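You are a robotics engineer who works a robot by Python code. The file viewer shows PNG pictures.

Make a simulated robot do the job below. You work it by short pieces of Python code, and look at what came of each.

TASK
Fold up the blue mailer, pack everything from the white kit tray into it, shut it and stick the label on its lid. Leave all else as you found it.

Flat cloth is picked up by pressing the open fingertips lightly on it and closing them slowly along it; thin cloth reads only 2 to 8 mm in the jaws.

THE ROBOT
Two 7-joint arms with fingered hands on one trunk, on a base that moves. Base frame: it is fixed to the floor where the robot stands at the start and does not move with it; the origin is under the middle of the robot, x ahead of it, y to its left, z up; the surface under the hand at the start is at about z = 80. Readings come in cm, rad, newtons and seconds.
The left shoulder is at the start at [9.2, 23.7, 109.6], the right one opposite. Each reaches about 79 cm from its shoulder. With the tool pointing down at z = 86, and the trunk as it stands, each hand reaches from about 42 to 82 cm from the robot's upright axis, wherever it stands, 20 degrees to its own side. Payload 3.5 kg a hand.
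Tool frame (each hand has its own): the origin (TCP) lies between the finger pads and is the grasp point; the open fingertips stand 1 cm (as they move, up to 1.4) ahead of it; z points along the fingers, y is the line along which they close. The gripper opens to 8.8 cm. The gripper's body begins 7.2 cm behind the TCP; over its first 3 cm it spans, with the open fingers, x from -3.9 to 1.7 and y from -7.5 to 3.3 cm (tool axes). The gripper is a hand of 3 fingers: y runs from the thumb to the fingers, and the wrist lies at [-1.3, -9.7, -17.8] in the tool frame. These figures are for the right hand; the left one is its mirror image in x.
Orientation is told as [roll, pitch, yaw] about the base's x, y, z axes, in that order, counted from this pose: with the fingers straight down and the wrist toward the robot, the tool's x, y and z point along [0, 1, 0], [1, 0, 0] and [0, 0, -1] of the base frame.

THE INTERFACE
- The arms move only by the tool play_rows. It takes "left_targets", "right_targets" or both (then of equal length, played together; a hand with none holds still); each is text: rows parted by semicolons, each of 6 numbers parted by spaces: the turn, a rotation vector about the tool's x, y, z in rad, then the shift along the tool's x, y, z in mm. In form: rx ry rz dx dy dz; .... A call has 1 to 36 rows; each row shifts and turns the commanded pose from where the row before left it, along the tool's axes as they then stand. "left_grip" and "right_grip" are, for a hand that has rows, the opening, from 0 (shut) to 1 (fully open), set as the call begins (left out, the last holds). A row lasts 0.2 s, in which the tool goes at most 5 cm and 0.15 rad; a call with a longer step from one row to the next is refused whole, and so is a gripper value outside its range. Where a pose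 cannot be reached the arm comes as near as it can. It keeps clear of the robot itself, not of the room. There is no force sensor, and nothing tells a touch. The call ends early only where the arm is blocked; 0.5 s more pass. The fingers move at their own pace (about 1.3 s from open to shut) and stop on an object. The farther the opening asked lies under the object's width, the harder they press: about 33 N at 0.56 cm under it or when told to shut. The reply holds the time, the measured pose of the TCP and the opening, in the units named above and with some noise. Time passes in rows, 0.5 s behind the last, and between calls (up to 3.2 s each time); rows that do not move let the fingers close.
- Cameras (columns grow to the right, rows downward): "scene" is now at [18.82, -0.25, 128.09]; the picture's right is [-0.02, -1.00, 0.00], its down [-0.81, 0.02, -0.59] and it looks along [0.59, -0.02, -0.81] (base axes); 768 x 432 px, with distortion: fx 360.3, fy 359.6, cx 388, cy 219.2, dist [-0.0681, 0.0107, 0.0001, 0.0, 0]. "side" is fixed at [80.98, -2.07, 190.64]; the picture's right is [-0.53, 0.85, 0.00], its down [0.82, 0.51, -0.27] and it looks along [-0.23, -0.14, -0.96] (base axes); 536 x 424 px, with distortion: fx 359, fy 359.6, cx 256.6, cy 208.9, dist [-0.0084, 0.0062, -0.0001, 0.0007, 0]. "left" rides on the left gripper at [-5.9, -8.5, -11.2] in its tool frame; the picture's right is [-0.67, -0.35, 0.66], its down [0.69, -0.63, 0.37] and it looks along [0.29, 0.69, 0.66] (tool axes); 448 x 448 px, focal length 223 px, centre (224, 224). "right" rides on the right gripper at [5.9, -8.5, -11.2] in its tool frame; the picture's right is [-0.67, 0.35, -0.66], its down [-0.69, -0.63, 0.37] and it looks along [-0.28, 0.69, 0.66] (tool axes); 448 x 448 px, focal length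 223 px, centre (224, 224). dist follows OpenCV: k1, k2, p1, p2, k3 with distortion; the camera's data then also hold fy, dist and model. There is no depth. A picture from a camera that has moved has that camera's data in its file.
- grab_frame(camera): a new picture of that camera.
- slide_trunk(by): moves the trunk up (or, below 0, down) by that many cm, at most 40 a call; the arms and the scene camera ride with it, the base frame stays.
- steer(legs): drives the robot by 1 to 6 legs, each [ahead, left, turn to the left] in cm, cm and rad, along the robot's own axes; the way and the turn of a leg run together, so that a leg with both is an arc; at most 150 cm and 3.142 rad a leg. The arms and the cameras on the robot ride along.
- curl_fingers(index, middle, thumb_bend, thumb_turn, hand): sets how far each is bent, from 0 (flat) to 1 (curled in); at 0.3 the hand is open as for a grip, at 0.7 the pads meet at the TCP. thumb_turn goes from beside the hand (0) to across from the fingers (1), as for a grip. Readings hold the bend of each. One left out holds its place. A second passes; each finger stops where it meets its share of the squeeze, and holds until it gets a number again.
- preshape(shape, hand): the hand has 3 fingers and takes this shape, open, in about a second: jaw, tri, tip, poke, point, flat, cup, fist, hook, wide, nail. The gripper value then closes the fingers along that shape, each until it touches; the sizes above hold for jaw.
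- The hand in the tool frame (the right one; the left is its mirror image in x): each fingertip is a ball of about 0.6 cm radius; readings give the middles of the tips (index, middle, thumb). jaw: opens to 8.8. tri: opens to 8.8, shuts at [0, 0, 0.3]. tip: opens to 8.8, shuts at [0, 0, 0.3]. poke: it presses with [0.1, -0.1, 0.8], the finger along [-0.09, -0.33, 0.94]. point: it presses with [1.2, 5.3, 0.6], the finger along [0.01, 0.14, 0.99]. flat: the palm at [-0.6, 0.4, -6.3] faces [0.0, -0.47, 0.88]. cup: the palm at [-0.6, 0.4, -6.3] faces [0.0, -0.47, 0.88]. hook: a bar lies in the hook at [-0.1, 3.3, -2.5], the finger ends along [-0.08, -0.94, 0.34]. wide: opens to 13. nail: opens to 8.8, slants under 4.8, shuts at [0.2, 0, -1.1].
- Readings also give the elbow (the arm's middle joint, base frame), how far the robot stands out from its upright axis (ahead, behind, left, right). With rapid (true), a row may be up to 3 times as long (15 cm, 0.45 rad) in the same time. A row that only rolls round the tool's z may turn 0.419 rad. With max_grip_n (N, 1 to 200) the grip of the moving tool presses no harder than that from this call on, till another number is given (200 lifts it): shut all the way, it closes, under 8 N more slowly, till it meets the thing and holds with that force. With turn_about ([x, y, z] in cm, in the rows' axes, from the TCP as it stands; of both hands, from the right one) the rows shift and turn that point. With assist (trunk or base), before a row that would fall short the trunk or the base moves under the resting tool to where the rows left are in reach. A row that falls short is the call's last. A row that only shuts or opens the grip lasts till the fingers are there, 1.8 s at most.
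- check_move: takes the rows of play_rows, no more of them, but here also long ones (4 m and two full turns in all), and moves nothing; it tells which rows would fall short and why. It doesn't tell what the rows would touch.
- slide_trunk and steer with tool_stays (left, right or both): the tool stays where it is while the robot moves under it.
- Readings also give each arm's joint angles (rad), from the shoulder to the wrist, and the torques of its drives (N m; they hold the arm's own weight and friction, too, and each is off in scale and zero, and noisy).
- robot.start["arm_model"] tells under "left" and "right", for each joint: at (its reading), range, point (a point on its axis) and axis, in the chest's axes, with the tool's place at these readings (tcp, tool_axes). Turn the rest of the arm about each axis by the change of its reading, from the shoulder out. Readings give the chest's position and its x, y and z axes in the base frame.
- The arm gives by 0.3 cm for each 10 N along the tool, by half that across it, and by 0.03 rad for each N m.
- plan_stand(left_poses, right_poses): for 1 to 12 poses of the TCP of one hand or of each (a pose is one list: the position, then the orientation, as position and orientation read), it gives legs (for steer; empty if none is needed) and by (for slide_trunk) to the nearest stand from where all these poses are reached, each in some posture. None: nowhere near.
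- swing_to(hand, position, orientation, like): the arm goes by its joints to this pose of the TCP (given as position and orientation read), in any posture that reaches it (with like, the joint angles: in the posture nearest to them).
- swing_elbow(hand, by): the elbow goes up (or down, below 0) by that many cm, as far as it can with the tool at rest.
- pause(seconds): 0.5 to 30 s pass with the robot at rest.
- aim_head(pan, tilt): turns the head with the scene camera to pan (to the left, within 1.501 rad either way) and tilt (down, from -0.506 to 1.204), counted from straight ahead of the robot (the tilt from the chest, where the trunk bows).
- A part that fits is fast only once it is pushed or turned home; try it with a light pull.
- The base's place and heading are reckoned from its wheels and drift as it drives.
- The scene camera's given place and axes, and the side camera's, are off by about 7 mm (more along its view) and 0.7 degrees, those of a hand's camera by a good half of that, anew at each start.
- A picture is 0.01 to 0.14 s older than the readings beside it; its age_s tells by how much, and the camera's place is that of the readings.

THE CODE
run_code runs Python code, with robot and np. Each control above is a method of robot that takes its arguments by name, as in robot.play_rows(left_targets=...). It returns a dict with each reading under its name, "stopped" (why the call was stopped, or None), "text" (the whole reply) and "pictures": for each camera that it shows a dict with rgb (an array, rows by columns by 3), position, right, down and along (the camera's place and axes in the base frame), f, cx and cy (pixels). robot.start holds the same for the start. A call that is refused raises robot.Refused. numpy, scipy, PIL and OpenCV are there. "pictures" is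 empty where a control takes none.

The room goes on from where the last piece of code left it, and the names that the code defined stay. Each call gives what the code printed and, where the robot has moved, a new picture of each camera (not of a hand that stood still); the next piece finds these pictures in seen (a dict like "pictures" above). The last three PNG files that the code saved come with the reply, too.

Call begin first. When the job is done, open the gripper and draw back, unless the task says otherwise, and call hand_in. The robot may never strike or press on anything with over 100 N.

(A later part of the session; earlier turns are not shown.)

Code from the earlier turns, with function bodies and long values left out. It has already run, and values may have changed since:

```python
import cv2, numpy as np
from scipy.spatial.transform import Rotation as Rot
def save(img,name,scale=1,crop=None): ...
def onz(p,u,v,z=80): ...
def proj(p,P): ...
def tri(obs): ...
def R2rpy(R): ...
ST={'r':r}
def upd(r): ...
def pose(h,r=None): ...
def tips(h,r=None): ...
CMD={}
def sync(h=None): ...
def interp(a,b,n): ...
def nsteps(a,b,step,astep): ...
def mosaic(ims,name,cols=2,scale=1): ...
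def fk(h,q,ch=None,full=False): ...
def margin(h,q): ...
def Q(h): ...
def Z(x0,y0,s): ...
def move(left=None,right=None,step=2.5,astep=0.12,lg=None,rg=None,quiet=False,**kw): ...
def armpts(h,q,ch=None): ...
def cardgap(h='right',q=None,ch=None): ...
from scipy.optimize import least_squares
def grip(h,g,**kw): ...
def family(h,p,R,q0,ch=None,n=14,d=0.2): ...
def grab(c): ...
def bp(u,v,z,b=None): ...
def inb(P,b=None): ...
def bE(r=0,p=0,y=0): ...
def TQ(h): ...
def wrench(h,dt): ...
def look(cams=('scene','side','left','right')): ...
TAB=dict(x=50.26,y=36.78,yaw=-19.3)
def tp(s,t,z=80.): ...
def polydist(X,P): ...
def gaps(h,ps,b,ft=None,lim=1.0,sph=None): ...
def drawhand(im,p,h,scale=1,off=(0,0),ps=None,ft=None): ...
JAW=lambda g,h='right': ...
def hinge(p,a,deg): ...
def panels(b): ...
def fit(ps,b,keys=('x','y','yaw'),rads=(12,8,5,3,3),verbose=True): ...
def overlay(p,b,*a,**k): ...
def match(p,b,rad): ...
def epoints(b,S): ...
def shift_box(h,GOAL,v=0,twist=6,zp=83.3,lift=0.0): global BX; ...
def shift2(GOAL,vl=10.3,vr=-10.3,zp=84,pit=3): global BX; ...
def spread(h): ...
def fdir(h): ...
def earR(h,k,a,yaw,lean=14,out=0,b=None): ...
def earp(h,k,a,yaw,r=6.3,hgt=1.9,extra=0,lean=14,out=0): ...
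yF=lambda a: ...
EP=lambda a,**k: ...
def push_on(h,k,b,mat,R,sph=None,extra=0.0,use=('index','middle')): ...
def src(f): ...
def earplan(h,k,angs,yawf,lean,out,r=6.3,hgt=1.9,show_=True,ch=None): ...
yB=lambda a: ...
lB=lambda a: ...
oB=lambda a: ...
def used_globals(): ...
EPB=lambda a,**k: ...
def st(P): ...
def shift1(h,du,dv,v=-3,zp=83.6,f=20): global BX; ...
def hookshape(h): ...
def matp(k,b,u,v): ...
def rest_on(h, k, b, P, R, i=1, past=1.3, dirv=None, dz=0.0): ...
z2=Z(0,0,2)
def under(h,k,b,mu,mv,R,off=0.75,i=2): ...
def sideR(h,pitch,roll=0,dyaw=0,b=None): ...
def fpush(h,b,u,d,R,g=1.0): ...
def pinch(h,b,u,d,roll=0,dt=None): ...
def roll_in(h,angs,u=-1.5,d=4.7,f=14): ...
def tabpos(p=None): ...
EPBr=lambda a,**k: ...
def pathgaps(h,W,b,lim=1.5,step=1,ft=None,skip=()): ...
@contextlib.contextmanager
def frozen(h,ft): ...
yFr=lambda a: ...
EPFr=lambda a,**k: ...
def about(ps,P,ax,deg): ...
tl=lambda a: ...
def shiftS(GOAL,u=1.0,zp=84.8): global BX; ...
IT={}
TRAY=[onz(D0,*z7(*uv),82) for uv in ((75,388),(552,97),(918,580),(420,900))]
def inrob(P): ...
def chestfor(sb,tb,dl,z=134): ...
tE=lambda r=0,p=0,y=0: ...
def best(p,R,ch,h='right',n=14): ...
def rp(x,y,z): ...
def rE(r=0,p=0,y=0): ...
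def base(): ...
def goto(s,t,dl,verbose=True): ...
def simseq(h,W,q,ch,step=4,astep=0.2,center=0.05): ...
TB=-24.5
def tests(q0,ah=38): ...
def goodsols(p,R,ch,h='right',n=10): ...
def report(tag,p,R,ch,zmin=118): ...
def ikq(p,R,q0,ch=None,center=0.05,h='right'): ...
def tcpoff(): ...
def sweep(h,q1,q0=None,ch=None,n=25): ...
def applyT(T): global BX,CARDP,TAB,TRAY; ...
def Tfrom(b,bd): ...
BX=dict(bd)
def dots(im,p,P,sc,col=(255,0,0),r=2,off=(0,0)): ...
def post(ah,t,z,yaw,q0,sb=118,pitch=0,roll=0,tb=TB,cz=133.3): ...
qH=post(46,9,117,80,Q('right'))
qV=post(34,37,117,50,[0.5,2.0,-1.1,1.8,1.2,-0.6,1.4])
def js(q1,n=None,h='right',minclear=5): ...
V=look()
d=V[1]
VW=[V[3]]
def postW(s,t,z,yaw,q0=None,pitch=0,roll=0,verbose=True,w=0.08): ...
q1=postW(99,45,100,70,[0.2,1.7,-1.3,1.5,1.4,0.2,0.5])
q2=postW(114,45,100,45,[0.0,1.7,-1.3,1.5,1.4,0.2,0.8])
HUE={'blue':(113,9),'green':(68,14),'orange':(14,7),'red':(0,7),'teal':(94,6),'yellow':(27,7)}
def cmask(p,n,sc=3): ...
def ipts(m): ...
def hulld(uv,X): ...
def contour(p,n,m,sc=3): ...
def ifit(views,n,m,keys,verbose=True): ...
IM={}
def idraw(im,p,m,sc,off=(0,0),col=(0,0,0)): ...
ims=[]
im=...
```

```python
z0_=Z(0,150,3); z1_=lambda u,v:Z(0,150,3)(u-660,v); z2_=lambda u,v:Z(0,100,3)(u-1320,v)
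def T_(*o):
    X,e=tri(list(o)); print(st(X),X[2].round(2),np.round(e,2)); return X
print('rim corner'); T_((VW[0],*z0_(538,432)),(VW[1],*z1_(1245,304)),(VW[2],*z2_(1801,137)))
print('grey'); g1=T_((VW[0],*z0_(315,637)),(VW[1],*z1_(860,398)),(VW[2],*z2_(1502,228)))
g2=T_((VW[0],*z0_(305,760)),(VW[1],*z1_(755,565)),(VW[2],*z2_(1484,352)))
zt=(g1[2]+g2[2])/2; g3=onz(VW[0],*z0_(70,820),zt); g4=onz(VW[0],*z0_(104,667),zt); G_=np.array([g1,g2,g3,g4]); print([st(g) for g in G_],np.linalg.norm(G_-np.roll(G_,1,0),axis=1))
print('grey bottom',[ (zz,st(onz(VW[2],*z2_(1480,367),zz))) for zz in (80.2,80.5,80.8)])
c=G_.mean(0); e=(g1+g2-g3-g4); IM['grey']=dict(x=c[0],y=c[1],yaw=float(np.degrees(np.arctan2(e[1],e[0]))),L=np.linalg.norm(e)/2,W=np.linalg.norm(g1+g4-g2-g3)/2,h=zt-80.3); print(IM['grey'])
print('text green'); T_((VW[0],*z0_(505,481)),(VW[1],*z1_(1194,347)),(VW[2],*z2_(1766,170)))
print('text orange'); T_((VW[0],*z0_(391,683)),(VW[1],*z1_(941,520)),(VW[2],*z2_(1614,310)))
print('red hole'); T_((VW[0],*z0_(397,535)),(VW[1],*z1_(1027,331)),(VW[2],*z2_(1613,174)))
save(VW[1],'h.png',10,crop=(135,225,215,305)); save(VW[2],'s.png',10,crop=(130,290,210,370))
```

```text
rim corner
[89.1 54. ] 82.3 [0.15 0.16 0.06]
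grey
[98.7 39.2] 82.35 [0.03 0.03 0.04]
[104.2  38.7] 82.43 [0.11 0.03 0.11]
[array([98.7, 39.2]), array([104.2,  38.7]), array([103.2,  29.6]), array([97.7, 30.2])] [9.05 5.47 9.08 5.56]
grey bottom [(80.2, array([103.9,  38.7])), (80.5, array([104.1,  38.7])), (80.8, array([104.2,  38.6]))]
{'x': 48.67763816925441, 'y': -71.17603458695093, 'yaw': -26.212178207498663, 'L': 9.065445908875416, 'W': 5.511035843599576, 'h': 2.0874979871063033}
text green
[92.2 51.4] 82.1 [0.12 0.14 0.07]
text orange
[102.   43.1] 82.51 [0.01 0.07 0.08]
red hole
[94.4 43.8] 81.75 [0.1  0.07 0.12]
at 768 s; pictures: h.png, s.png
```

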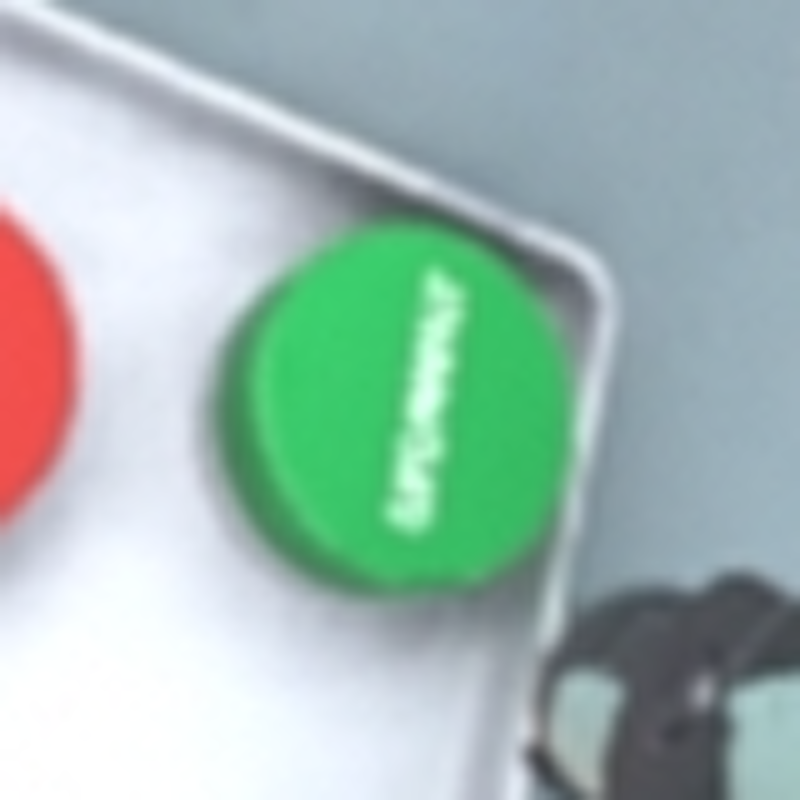

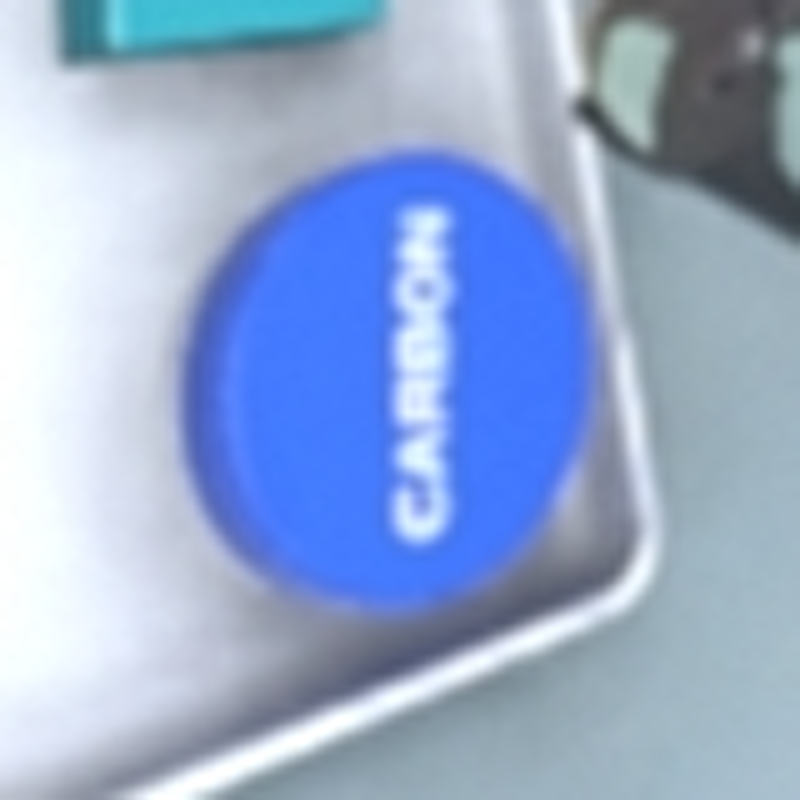

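```python
for n,h_ in (('blue',1.85),('green',1.85),('orange',1.95),('red',1.4),('teal',1.8),('yellow',1.35)):
    IM[n]['h']=h_
    if 'r' in IM[n]: IM[n]['r']=2.6
    IM[n]=ifit(VW,n,IM[n],('x','y') if 'r' in IM[n] else ('x','y','yaw','L','W'))
def vmove(p,R=None,inc=3.0,step=1.5,h='right'):
    p0,R0_=CMD[h]; R=R0_ if R is None else R; n=max(1,nsteps((p0,R0_),(np.array(p),R),inc,0.15))
    for w in interp((p0,R0_),(np.array(p,float),R),n):
        move(**{h:[w]},step=step,quiet=True); cg=cardgap(h)
        if cg<4.5: raise RuntimeError('card gap %.1f'%cg)
    print('at',st(pose(h)[0]),pose(h)[0][2],'err',pose(h)[0]-CMD[h][0],'q',Q(h),'card %.1f'%cg)
def ity(n): return IM[n]['yaw']-TAB['yaw']
def ist(n): w=inb([IM[n]['x'],IM[n]['y'],0],TAB); return -w[1],w[0]
yw=ity('grey')+90; print(yw,ist('grey'))
qa=postW(*ist('grey'),90,yw,[0.2,1.5,-1.43,1.42,1.51,0.5,0.0],w=0.15)
qb=postW(*ist('grey'),81.7,yw,qa,w=0.5)
grip('right',0.86,max_grip_n=200)
js(qa)
p=grab('right'); im=cv2.resize(p['rgb'],None,fx=2,fy=2,interpolation=cv2.INTER_CUBIC)
for m in IM.values(): idraw(im,p,m,2)
save(im,'h.png')
```

```text
blue {'x': 58.26, 'y': -93.84, 'r': 2.6, 'h': 1.85} [119.1  51.1] views 1 med 0.21
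green {'x': 67.72, 'y': -68.57, 'r': 2.6, 'h': 1.85} [92.1 51.5] views 3 med 0.82
orange {'x': 56.6, 'y': -74.98, 'r': 2.6, 'h': 1.95} [101.9  43.1] views 3 med 0.62
red {'x': 59.8, 'y': -68.04, 'r': 2.6, 'h': 1.4} [94.2 43.8] views 3 med 0.39
teal {'x': 60.35, 'y': -84.33, 'yaw': -114.83, 'L': 9.88, 'W': 3.74, 'h': 1.8} [109.4  49.8] views 3 med 0.32
yellow {'x': 48.01, 'y': -82.9, 'yaw': -65.34, 'L': 7.96, 'W': 5.44, 'h': 1.35} [112.2  37.7] views 3 med 0.14
83.46723306488694 (100.94848585776965, 34.40882262705694)
[ 0.24  1.68 -1.45  1.57  1.48  0.34  0.12] mg 0.88 card 6.4 [121.   28.8] 134.0
[ 0.23  1.41 -1.49  1.27  1.36  0.4   0.19] mg 1.07 card 5.2 [119.5  27.8] 126.0
sweep s,t,z [96. 25. 89.] [128.  50. 123.] card 6.2 box 54.0
at [100.8  34.6] 90.16 q [ 0.16  1.7  -1.35  1.58  1.46  0.32  0.14] card 6.4
at 770 s; pictures: scene, right, side, h.png
```

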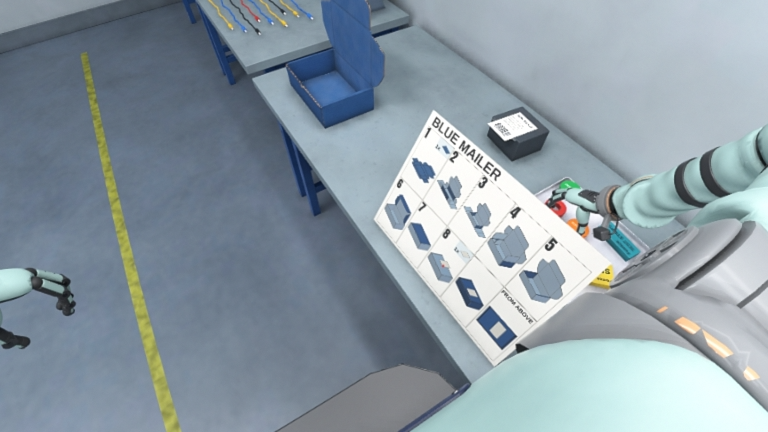

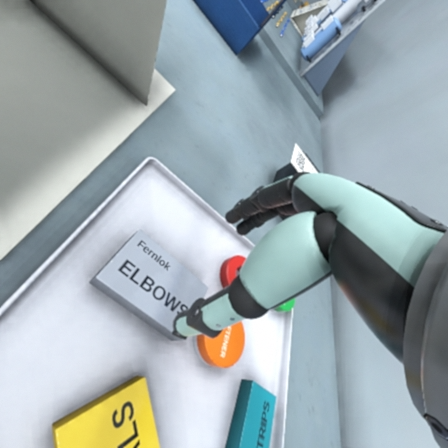

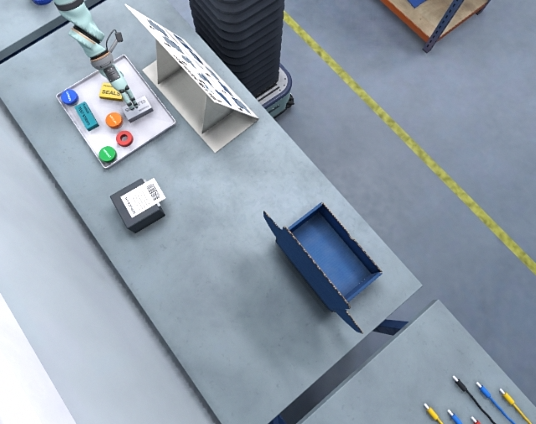

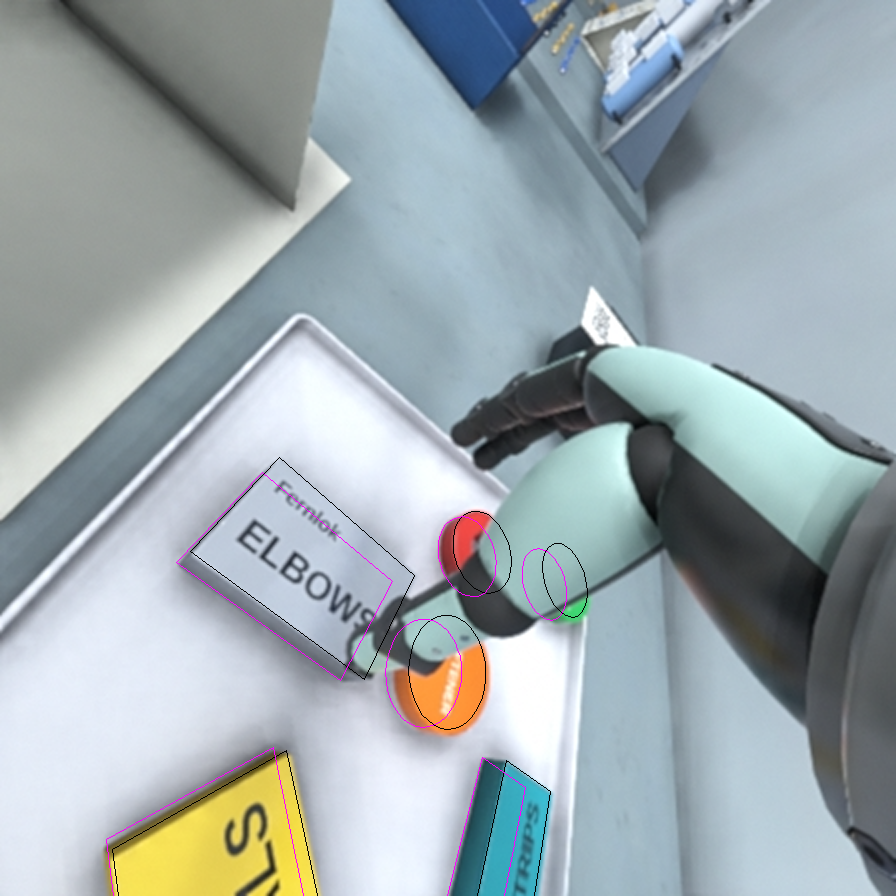

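```python
def vmove(p,R=None,inc=3.0,step=1.5,h='right',lim=3.5):
    p0,R0_=CMD[h]; R=R0_ if R is None else R; n=max(1,nsteps((p0,R0_),(np.array(p),R),inc,0.15))
    for w in interp((p0,R0_),(np.array(p,float),R),n):
        move(**{h:[w]},step=step,quiet=True); cg=cardgap(h)
        if cg<lim: raise RuntimeError('card gap %.1f'%cg)
    print('at',st(pose(h)[0]),pose(h)[0][2],'err',pose(h)[0]-CMD[h][0],'q',Q(h),'card %.1f'%cg)
def pick(n,yw,z=81.7,off=(0,0),f=12,lift=9):
    R=tE(0,0,yw); P=np.array([IM[n]['x'],IM[n]['y'],z])+R@[off[0],off[1],0]
    vmove(P+[0,0,2.6],R)
    e=P+[0,0,2.6]-pose('right')[0]; t0=TQ('right')
    vmove(P+e*[1,1,0.8],R,step=0.9); print('F',wrench('right',TQ('right')-t0),'tips z',tips('right')[:,2])
    grip('right',0.0,max_grip_n=f); upd(robot.pause(seconds=0.5)); print('width',ST['r']['right_gripper_width'],ST['r']['right_fingertips'])
    IM[n]['gz']=pose('right')[0][2]
    vmove(CMD['right'][0]+[0,0,lift],step=1.2); print('width',ST['r']['right_gripper_width'])
pick('grey',yw,off=(0.15,0))
```

```text
at [101.1  34.2] 84.17 err [-0.09 -0.13 -0.13] q [ 0.18  1.51 -1.42  1.4   1.42  0.37  0.13] card 5.7
at [100.8  34.1] 81.72 err [-0.18 -0.   -0.08] q [ 0.19  1.42 -1.43  1.29  1.36  0.38  0.17] card 5.0
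F [-1.06 -0.09  1.55] tips z [81.38 81.39 81.53]
width 4.96 [[0.43, 2.94, 0.35], [-0.99, 3.12, 0.29], [-0.05, -3.2, 0.23]]
at [100.9  34.3] 90.66 err [-0.09 -0.12 -0.14] q [ 0.17  1.71 -1.37  1.6   1.49  0.32  0.11] card 6.1
width 4.95
at 778 s; pictures: scene, right, side
```

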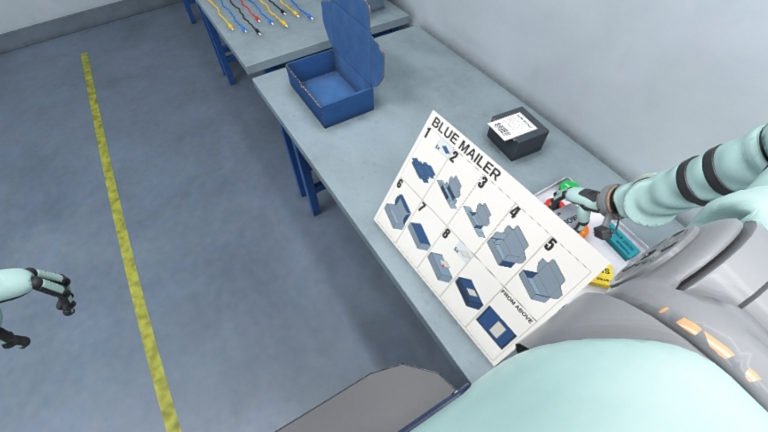

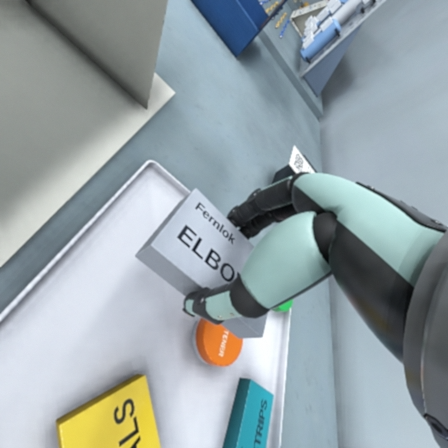

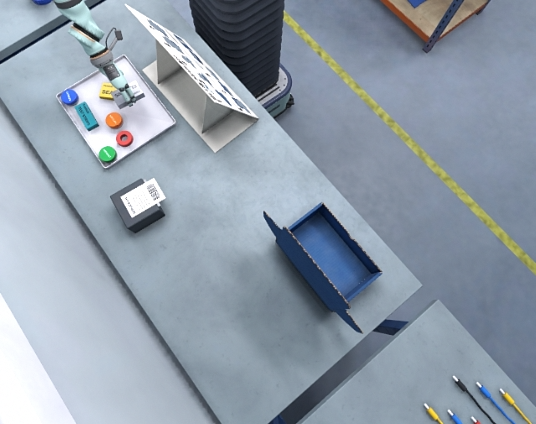

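```python
HOLD0=grab('right')
def to_box(sb=60):
    s_,t_=st(pose('right')[0])
    js(postW(s_-2,max(t_,42),104,55,verbose=False,w=0.2),minclear=4)
    js(qV); goto(95,TB-0.5,90); js(qH); goto(sb,TB-1.5,90)
    return seebox()
def seebox():
    global BX
    V=look(); b=fit([V[0],V[3]],BX,('x','y','yaw'),(16,10,6,3)); bd=fit([V[1]],BX,verbose=False); BX=dict(bd); applyT(Tfrom(b,bd)); print('box',st(bp(0,0,80)),'base',base(),'w',ST['r']['right_gripper_width']); return V
V=to_box()
mosaic([overlay(V[0],BX,1),V[3]],'h.png',scale=1.3)
```

```text
sweep s,t,z [95. 25. 90.] [117.  46. 127.] card 5.8 box 54.5
at [98.5 42. ] 104.51 q [-0.46  2.1  -0.67  1.67  2.28  0.12  0.08] card 12.9
sweep s,t,z [ 87.  24. 104.] [113.  46. 140.] card 13.4 box 48.8
at [90.3 36.1] 116.86 q [ 0.63  2.12 -1.1   1.84  1.56 -0.72  1.21] card 19.3
base [ 93.77 -24.96  90.44]
sweep s,t,z [ 43.  -1. 112.] [ 73.  41. 140.] card 17.7 box 13.5
at [48.   8.4] 117.08 q [ 0.71  1.38 -0.57  2.07  1.48 -1.6   1.49] card 19.6
base [ 61.02 -26.33  90.1 ]
{'x': 56.87, 'y': 9.23, 'yaw': -18.31, 'F': 87.86, 'z': 80.3, 'B': 90.07, 'Sl': 90.0, 'Sr': 90.0, 'L': -1.42, 'EFl': 90.0, 'EFr': 90.0, 'EBl': 90.0, 'EBr': 90.0, 'Il': 180.0, 'Ir': 180.0} n [236, 86] med 0.72
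box [23.8 17.5] base [ 61.1  -24.94  88.43] w 4.85
at 792 s; pictures: scene, right, left, side, h.png
```

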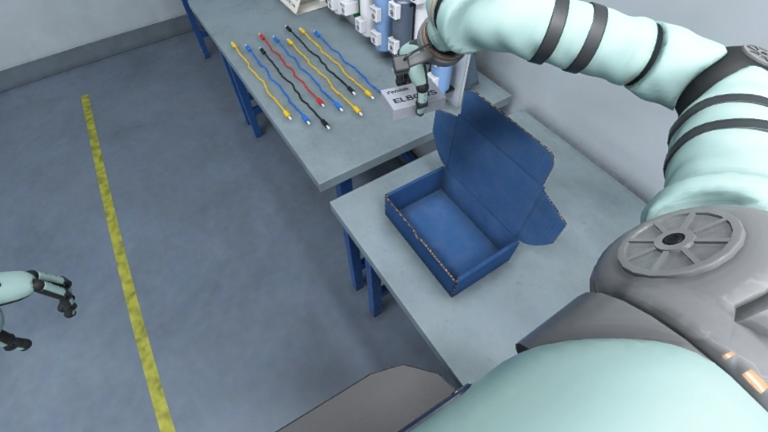

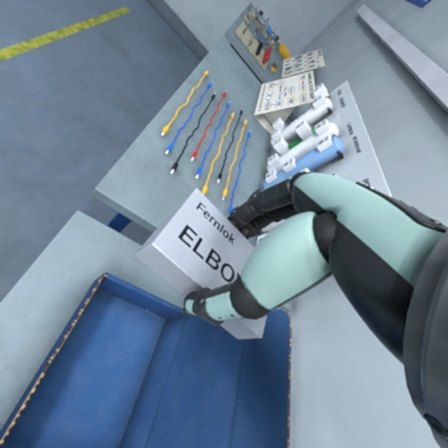

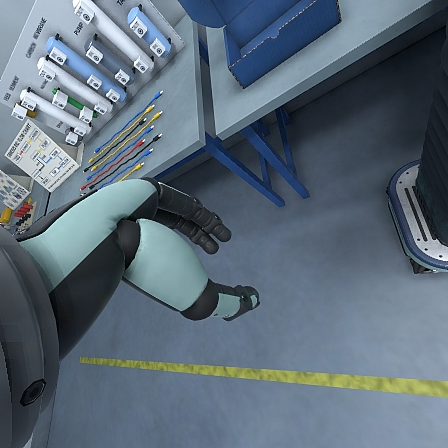

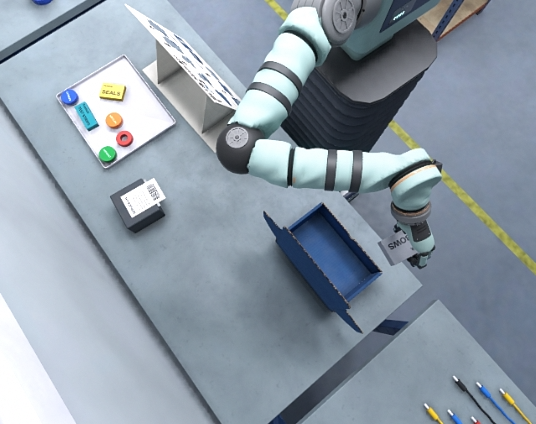

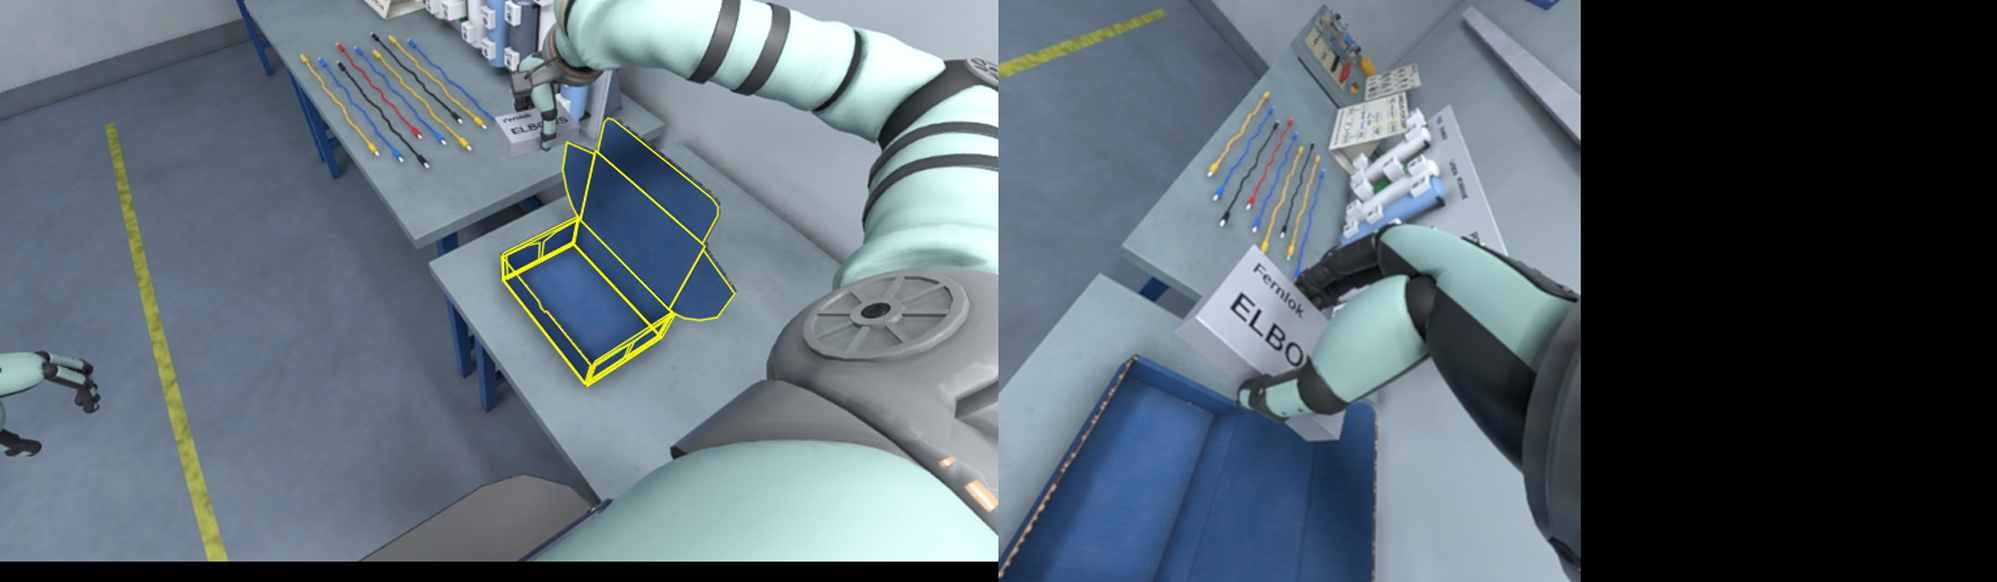

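```python
def postB(u,v,z,yaw,q0=None,w=0.1,roll=0):
    s_,t_=inb(bp(u,v,0),TAB)[[1,0]]*[-1,1]; return postW(s_,t_,z,yaw+BX['yaw']-TAB['yaw'],q0,w=w,roll=roll)
def armbox(q):
    Pa,ra=armpts('right',q); Ps=panels(BX)[0]; return min((polydist(Pa[:24],Ps[k])-ra[:24]).min() for k in ('L','T','Wr','Wl'))
u_,v_=-2.15,6.7
print(gaps('right',(bp(u_,v_,81.6),bE(0,0,90)),BX,JAW(0.72),lim=2.0))
qa=postB(u_,v_,94,90,[0.4,1.1,-0.7,1.6,1.0,-0.9,0.9]); qb=postB(u_,v_,81.7,90,qa,w=0.5); print(armbox(qa),armbox(qb))
sweep('right',qa)
```

```text
{'index/floor': 0.7, 'indextip/floor': 0.3, 'middle/floor': 0.7, 'middletip/floor': 0.3, 'thumb/floor': 0.9, 'thumbtip/floor': 0.3, 'index/EFl': 1.1, 'indextip/EFl': 1.4, 'middle/EFl': 0.1, 'middletip/EFl': 1.4, 'middle/EBl': 1.0, 'middletip/EBl': 1.9, 'index/Sl': 1.5, 'indextip/Sl': 1.8, 'middle/Sl': 0.5, 'middletip/Sl': 1.8, 'index/Il': 0.9, 'indextip/Il': 1.2, 'middle/Il': -0.1, 'middletip/Il': 1.2, 'index/table': 1.1, 'indextip/table': 0.7, 'middle/table': 1.1, 'middletip/table': 0.8, 'thumb/table': 1.3, 'thumbtip/table': 0.8}
[ 0.3   1.16 -0.68  1.7   0.94 -0.85  0.91] mg 0.81 card 19.4 [52.8 26.2] 121.0
[ 0.3   0.89 -0.78  1.3   0.74 -0.56  0.74] mg 1.22 card 16.9 [51.3 21.5] 115.0
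2.3722916716628113 2.43484304268274
sweep s,t,z [10.  0. 93.] [ 32.  22. 140.] card 19.4 box 2.4
at 792 s; pictures: none, as the robot has not moved
```

```python
def place(n,u,v,yaw,zfloor=80.32,zpick=80.4,opn=1.1,q0=[0.4,1.1,-0.7,1.6,1.0,-0.9,0.9]):
    global BX
    z=IM[n]['gz']-zpick+zfloor
    qa=postB(u,v,z+11.5,yaw,q0); print('arm-lid',armbox(qa)); js(qa,minclear=1.5)
    V=look(); BX=fit([V[0],V[3]],BX,('x','y','yaw'),(8,5,3))
    R=bE(0,0,yaw); P=bp(u,v,z)
    vmove(P+[0,0,2.5],R,inc=4); e=P+[0,0,2.5]-pose('right')[0]; t0=TQ('right')
    vmove(P+e+[0,0,0.25],R,step=0.8)
    for i in range(5):
        F=wrench('right',TQ('right')-t0); print('z',pose('right')[0][2]-z,'F',F.round(1))
        if F[2]>3.5 or pose('right')[0][2]<z-0.12: break
        move(right=[CMD['right'][0]-[0,0,0.14]],quiet=True)
    wd=ST['r']['right_gripper_width']; grip('right',min(1,(wd+opn)/8.8),max_grip_n=200); upd(robot.pause(seconds=0.5))
    vmove(CMD['right'][0]+[0,0,11],inc=5.6)
    p=grab('right'); save(p,'h.png',2); return p
p=place('grey',-2.15,6.2,90)
```

```text
[ 0.29  1.15 -0.68  1.7   0.91 -0.83  0.92] mg 0.81 card 19.0 [53.1 26.2] 121.0
arm-lid 2.177574396485622
sweep s,t,z [10.  0. 93.] [ 33.  22. 140.] card 19.0 box 2.2
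at [17.3 15.6] 92.77 q [ 0.29  1.15 -0.68  1.69  0.91 -0.83  0.91] card 19.1
{'x': 56.79, 'y': 9.21, 'yaw': -18.0, 'F': 87.86, 'z': 80.3, 'B': 90.07, 'Sl': 90.0, 'Sr': 90.0, 'L': -1.42, 'EFl': 90.0, 'EFr': 90.0, 'EBl': 90.0, 'EBr': 90.0, 'Il': 180.0, 'Ir': 180.0} n [194, 18] med 0.44
at [17.3 15.4] 84.15 err [ 0.16  0.3  -0.01] q [ 0.28  0.96 -0.74  1.43  0.75 -0.64  0.79] card 17.0
at [17.8 15.1] 81.75 err [-0.09  0.18 -0.17] q [ 0.27  0.91 -0.75  1.35  0.71 -0.58  0.77] card 16.5
z 0.09000000000001762 F [-0.2 -2.7  3.2]
z 0.13000000000002387 F [-0.8 -2.5  2.9]
z -0.01999999999998181 F [ 1.3 -0.8  2.3]
z -0.06999999999997897 F [1.  1.1 2.4]
z -0.05999999999998806 F [-0.9 -2.7 10.1]
at [17.9 15.3] 92.41 err [0.06 0.02 0.05] q [ 0.25  1.13 -0.66  1.71  0.88 -0.83  0.91] card 18.5
at 804 s; pictures: scene, right, left, side, h.png
```

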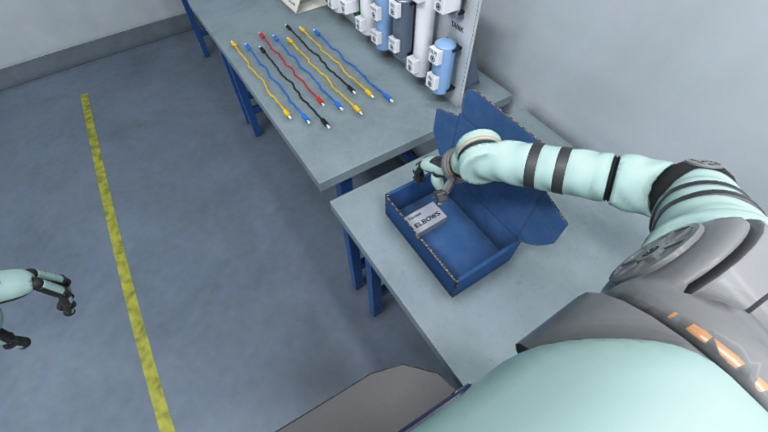

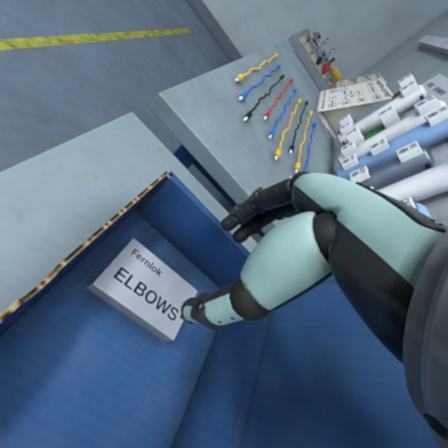

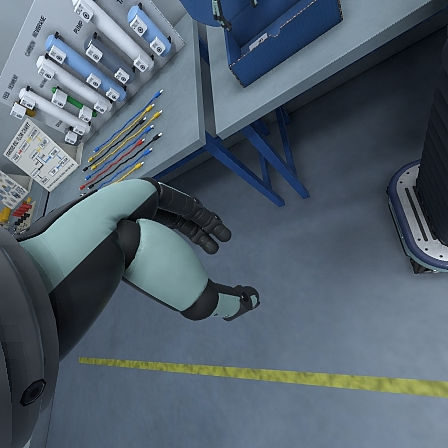

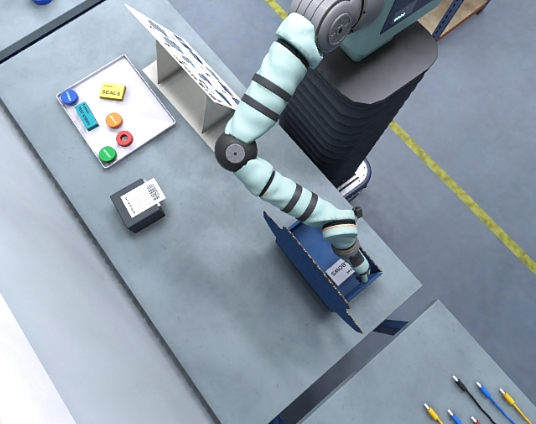

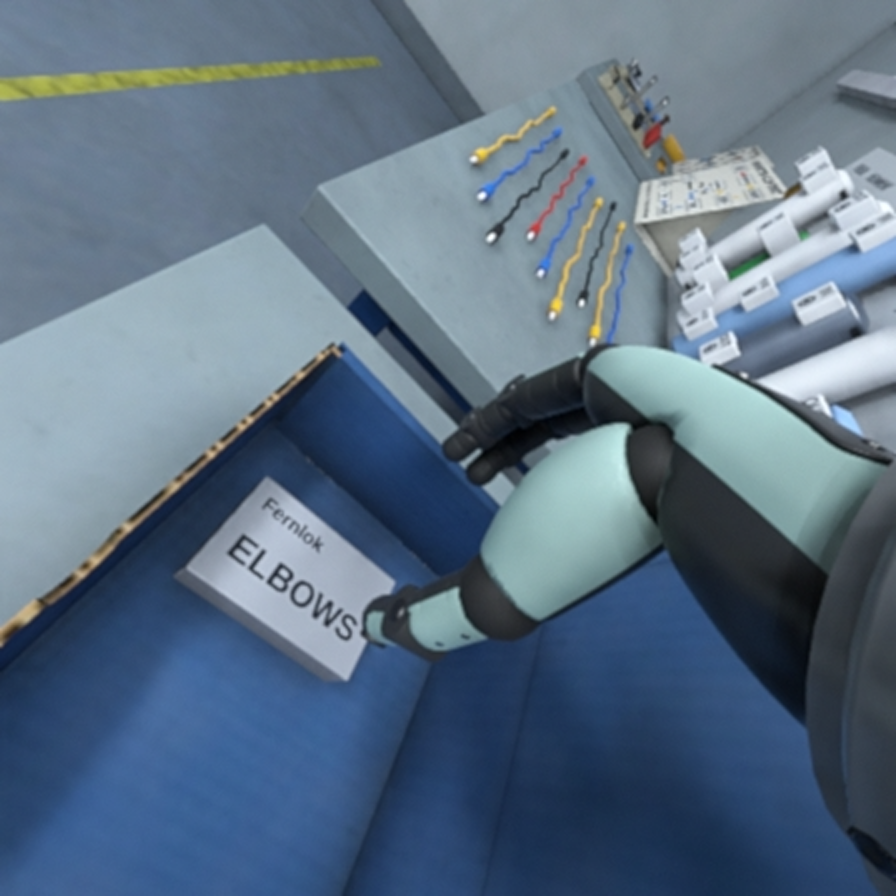

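```python
print([inb(onz(p,*z2(*uv),82.4)) for uv in ((268,477),(188,567),(349,680),(395,580))])
LEFT=['yellow','teal','orange','red','green','blue']
_apT=applyT
def applyT(T):
    _apT(T); dy=np.degrees(np.arctan2(T[1,0],T[0,0]))
    for n in LEFT:
        m=IM[n]; c=T[:3,:3]@[m['x'],m['y'],0]+T[:3,3]; m['x'],m['y']=float(c[0]),float(c[1])
        if 'yaw' in m: m['yaw']+=dy
# bring the item models into the present frame (they were made before the last registration)
d=grab('side')
for n in LEFT:
    m0=dict(IM[n],x=IT[n][0],y=IT[n][1]); 
    if 'yaw' in m0: m0['yaw']+=1.6
    IM[n]=ifit([d],n,m0,('x','y'))
def regtray(views):
    A_=[];B_=[]
    for n in LEFT:
        try:
            X=[contour(p,n,IM[n]) for p in views]
            if not any(x is not None and len(x)>25 for x in X): continue
            m=ifit(views,n,IM[n],('x','y'),verbose=False); A_.append([IM[n]['x'],IM[n]['y']]); B_.append([m['x'],m['y']])
        except Exception as e: print(n,e)
    A_=np.array(A_);B_=np.array(B_); a=A_-A_.mean(0); b_=B_-B_.mean(0)
    th=np.arctan2((a[:,0]*b_[:,1]-a[:,1]*b_[:,0]).sum(),(a*b_).sum()+60)
    T=np.eye(4); T[:3,:3]=Rot.from_euler('z',th).as_matrix(); T[:2,3]=B_.mean(0)-T[:2,:2]@A_.mean(0)
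    print('reg n',len(A_),'shift',B_.mean(0)-A_.mean(0),'yaw %.2f'%np.degrees(th),'res',np.abs(A_@T[:2,:2].T+T[:2,3]-B_).max().round(2)); applyT(T); print('base',base())
def to_tray(sb):
    js(qH,minclear=1.5); goto(95,TB-1.0,90); js(qV); goto(sb,TB-0.5,90)
    js(postW(108,45,103,55,[0.1,1.9,-1.35,1.65,1.6,0.2,0.6],verbose=False,w=0.2)); p=grab('right'); regtray([p]); return p
def ishow(p,name='h.png',sc=2):
    im=cv2.resize(p['rgb'],None,fx=sc,fy=sc,interpolation=cv2.INTER_CUBIC)
    for n in LEFT: idraw(im,p,IM[n],sc)
    save(im,name)
p=to_tray(128); ishow(p)
```

```text
[array([-6.38,  8.77, 82.4 ]), array([-6.26,  3.31, 82.4 ]), array([ 2.86,  3.47, 82.4 ]), array([ 2.58,  9.03, 82.4 ])]
yellow {'x': 47.8, 'y': -82.68, 'yaw': -63.74, 'L': 7.96, 'W': 5.44, 'h': 1.35} [114.   37.3] views 1 med 1.56
teal {'x': 60.69, 'y': -83.22, 'yaw': -113.23, 'L': 9.88, 'W': 3.74, 'h': 1.8} [110.5  49.8] views 1 med 0.18
orange {'x': 56.79, 'y': -73.91, 'r': 2.6, 'h': 1.95} [102.9  43.2] views 1 med 0.36
red {'x': 59.91, 'y': -67.04, 'r': 2.6, 'h': 1.4} [95.4 44. ] views 1 med 0.29
green {'x': 67.52, 'y': -67.91, 'r': 2.6, 'h': 1.85} [93.8 51.5] views 1 med 0.36
blue {'x': 58.39, 'y': -93.17, 'r': 2.6, 'h': 1.85} [120.7  50.7] views 1 med 0.16
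sweep s,t,z [ 9.  0. 92.] [ 33.  22. 140.] card 18.5 box 2.1
at [15.6 10.3] 116.42 q [ 0.69  1.37 -0.56  2.06  1.47 -1.59  1.47] card 26.6
base [ 95.69 -24.87  90.15]
sweep s,t,z [ 44.  -1. 112.] [ 75.  41. 140.] card 16.3 box 13.7
at [60.7 36.4] 116.1 q [ 0.61  2.13 -1.09  1.85  1.56 -0.71  1.21] card 21.6
base [127.85 -24.66  90.84]
sweep s,t,z [ 89.  23. 102.] [122.  49. 139.] card 14.3 box 50.9
at [107.9  45.3] 103.16 q [ 0.11  2.07 -1.36  1.64  1.44  0.23  0.76] card 14.6
reg n 6 shift [0.91 0.92] yaw 0.89 res 0.41
base [127.88 -25.58  89.94]
at 818 s; pictures: scene, right, left, side, h.png
```

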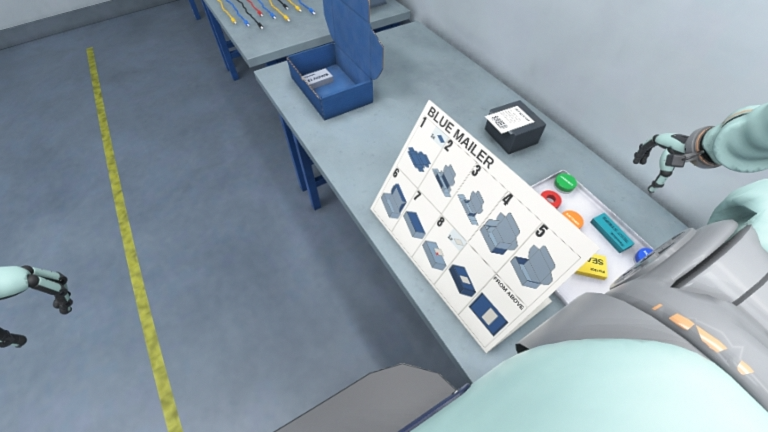

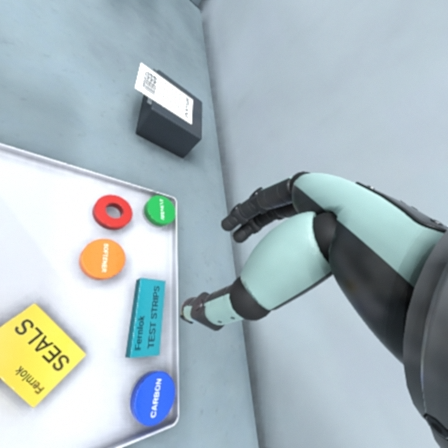

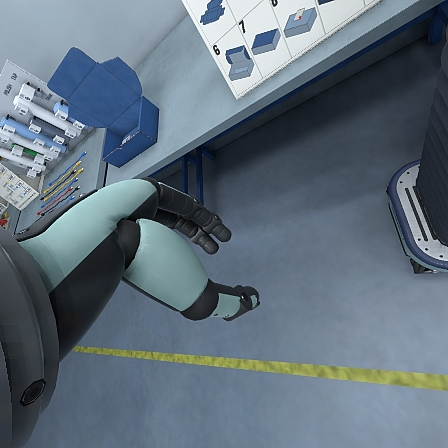

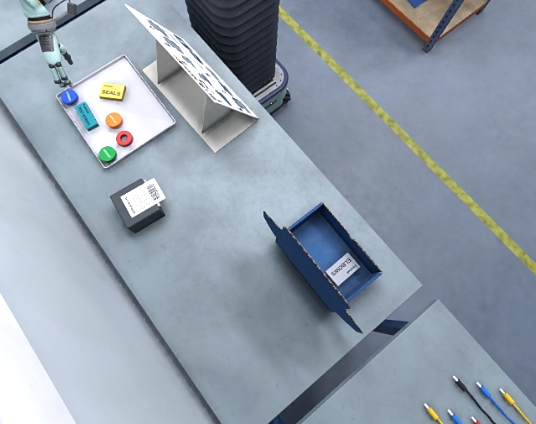

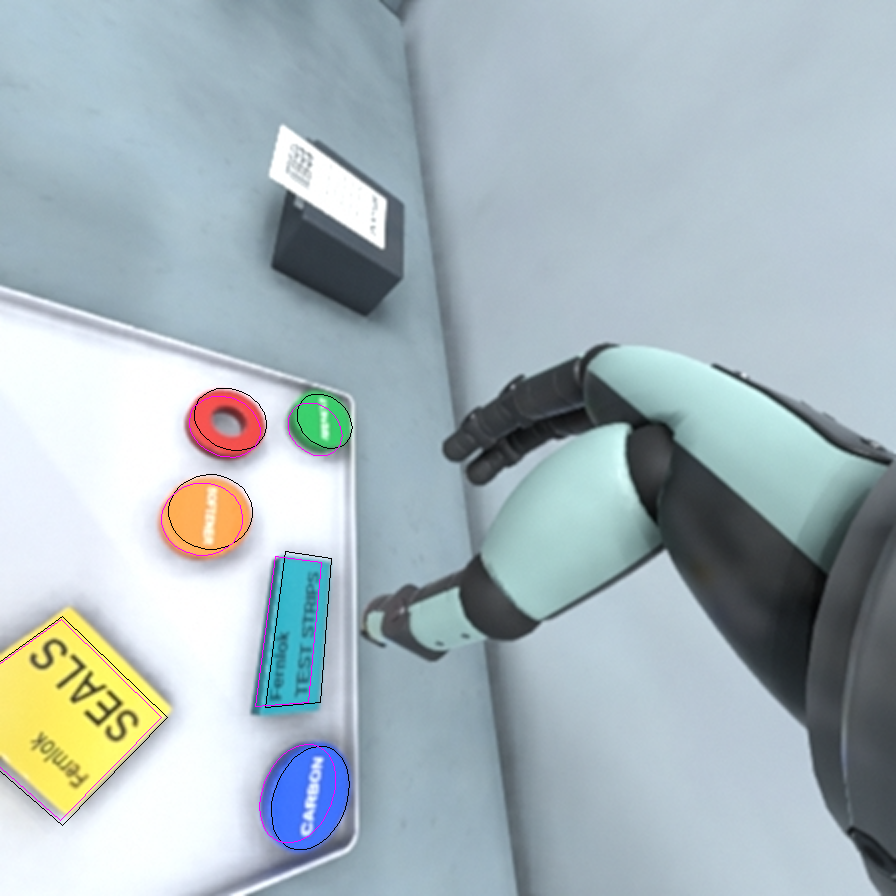

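```python
VW=[p]
def approach(n,yw=None,q0=None,g=0.84,z=91,w=0.15):
    keys=('x','y') if 'r' in IM[n] else ('x','y','yaw')
    IM[n]=ifit(VW[-1:],n,IM[n],keys)
    y_=ity(n)+90 if yw is None else yw
    qa=postW(*ist(n),z,y_,q0,w=w); qb=postW(*ist(n),81.6,y_,qa,w=0.5)
    grip('right',g,max_grip_n=200); js(qa,minclear=4)
    p=grab('right'); m=ifit([VW[-1],p],n,IM[n],keys); m1=ifit([p],n,IM[n],keys); IM[n]=m; ishow(p); return (ity(n)+90 if yw is None else yw)
yw=approach('yellow',q0=[0.0,1.7,-1.4,1.6,1.9,0.4,0.4]); print(yw)
```

```text
yellow {'x': 49.07, 'y': -81.55, 'yaw': -63.75, 'L': 7.96, 'W': 5.44, 'h': 1.35} [113.5  37.5] views 1 med 0.25
[ 0.04  1.81 -1.42  1.8   2.48  0.62 -0.4 ] mg 0.39 card 5.5 [126.5  28.3] 137.0
[ 0.03  1.5  -1.42  1.49  2.42  0.62 -0.4 ] mg 0.44 card 7.0 [126.3  28.2] 127.0
sweep s,t,z [105.  25.  90.] [127.  49. 126.] card 5.1 box 64.5
at [113.5  37.5] 91.02 q [ 0.1   1.81 -1.49  1.8   2.46  0.63 -0.39] card 5.4
yellow {'x': 49.14, 'y': -81.58, 'yaw': -63.86, 'L': 7.96, 'W': 5.44, 'h': 1.35} [113.6  37.6] views 2 med 0.56
yellow {'x': 49.2, 'y': -81.63, 'yaw': -63.67, 'L': 7.96, 'W': 5.44, 'h': 1.35} [113.6  37.7] views 1 med 0.29
43.25655298533621
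at 822 s; pictures: scene, right, side, h.png
```

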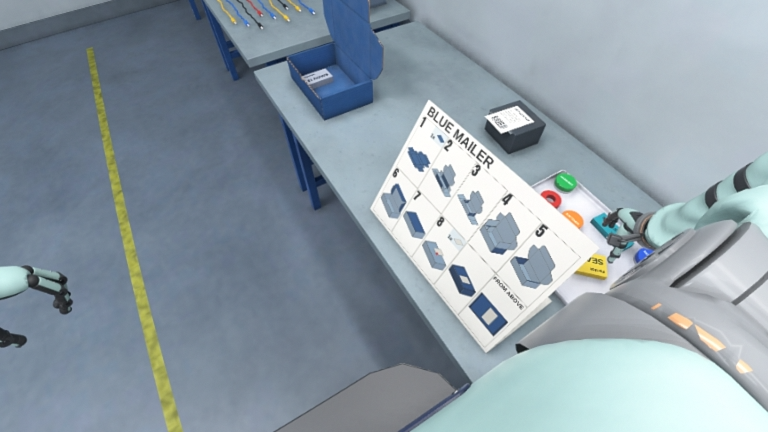

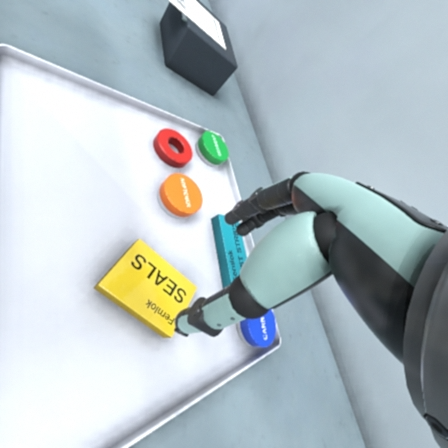

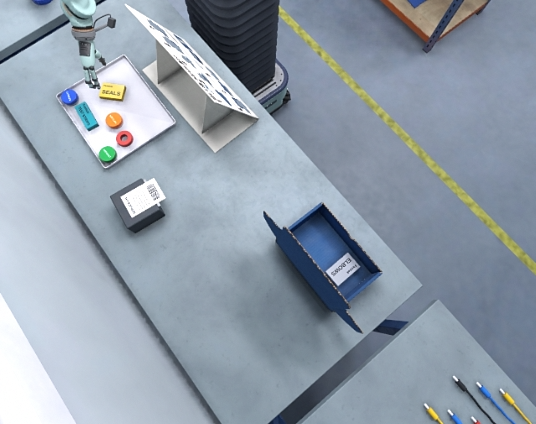

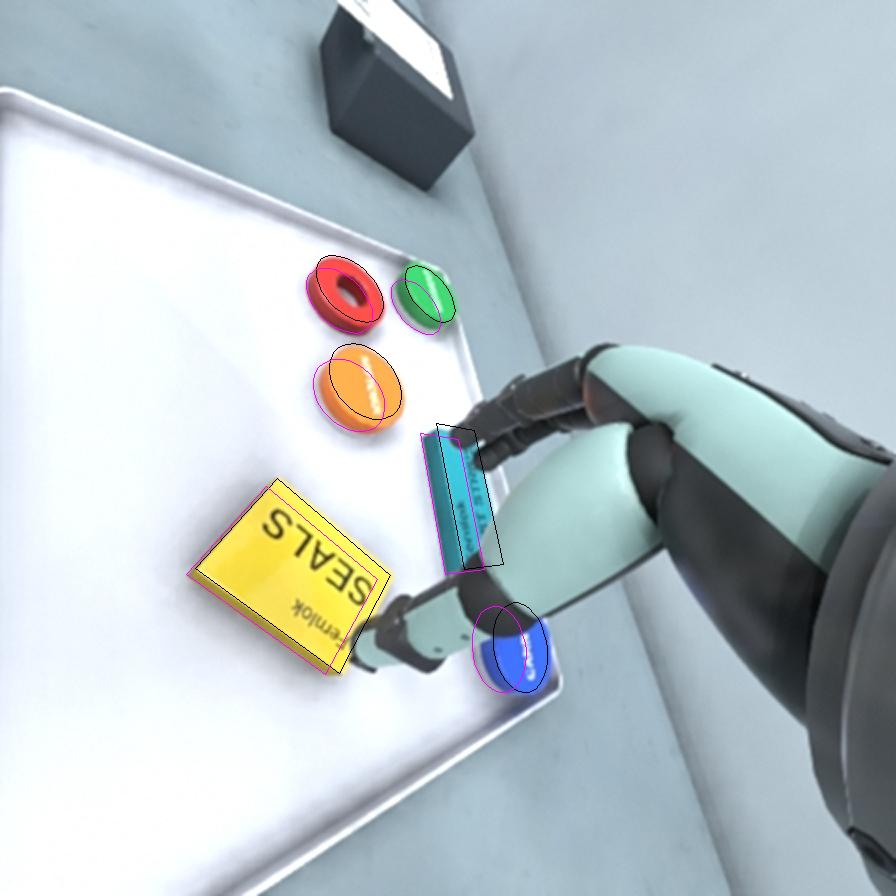

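```python
pick('yellow',yw,z=81.52,off=(0.15,0)); LEFT.remove('yellow')
```

```text
at [113.5  37.4] 84.07 err [-0.08 -0.06 -0.05] q [ 0.08  1.59 -1.49  1.59  2.43  0.64 -0.38] card 6.9
at [113.4  37.4] 81.53 err [-0.16  0.06 -0.03] q [ 0.08  1.5  -1.48  1.49  2.41  0.63 -0.37] card 6.8
F [-0.31  0.33  0.8 ] tips z [81.2  81.24 81.32]
width 4.96 [[0.46, 3.08, 0.29], [-0.9, 3.09, 0.32], [0.0, -3.13, 0.33]]
at [113.6  37.3] 90.46 err [-0.27 -0.11 -0.1 ] q [ 0.09  1.8  -1.48  1.79  2.47  0.62 -0.4 ] card 5.6
width 4.96
at 830 s; pictures: scene, right, side
```

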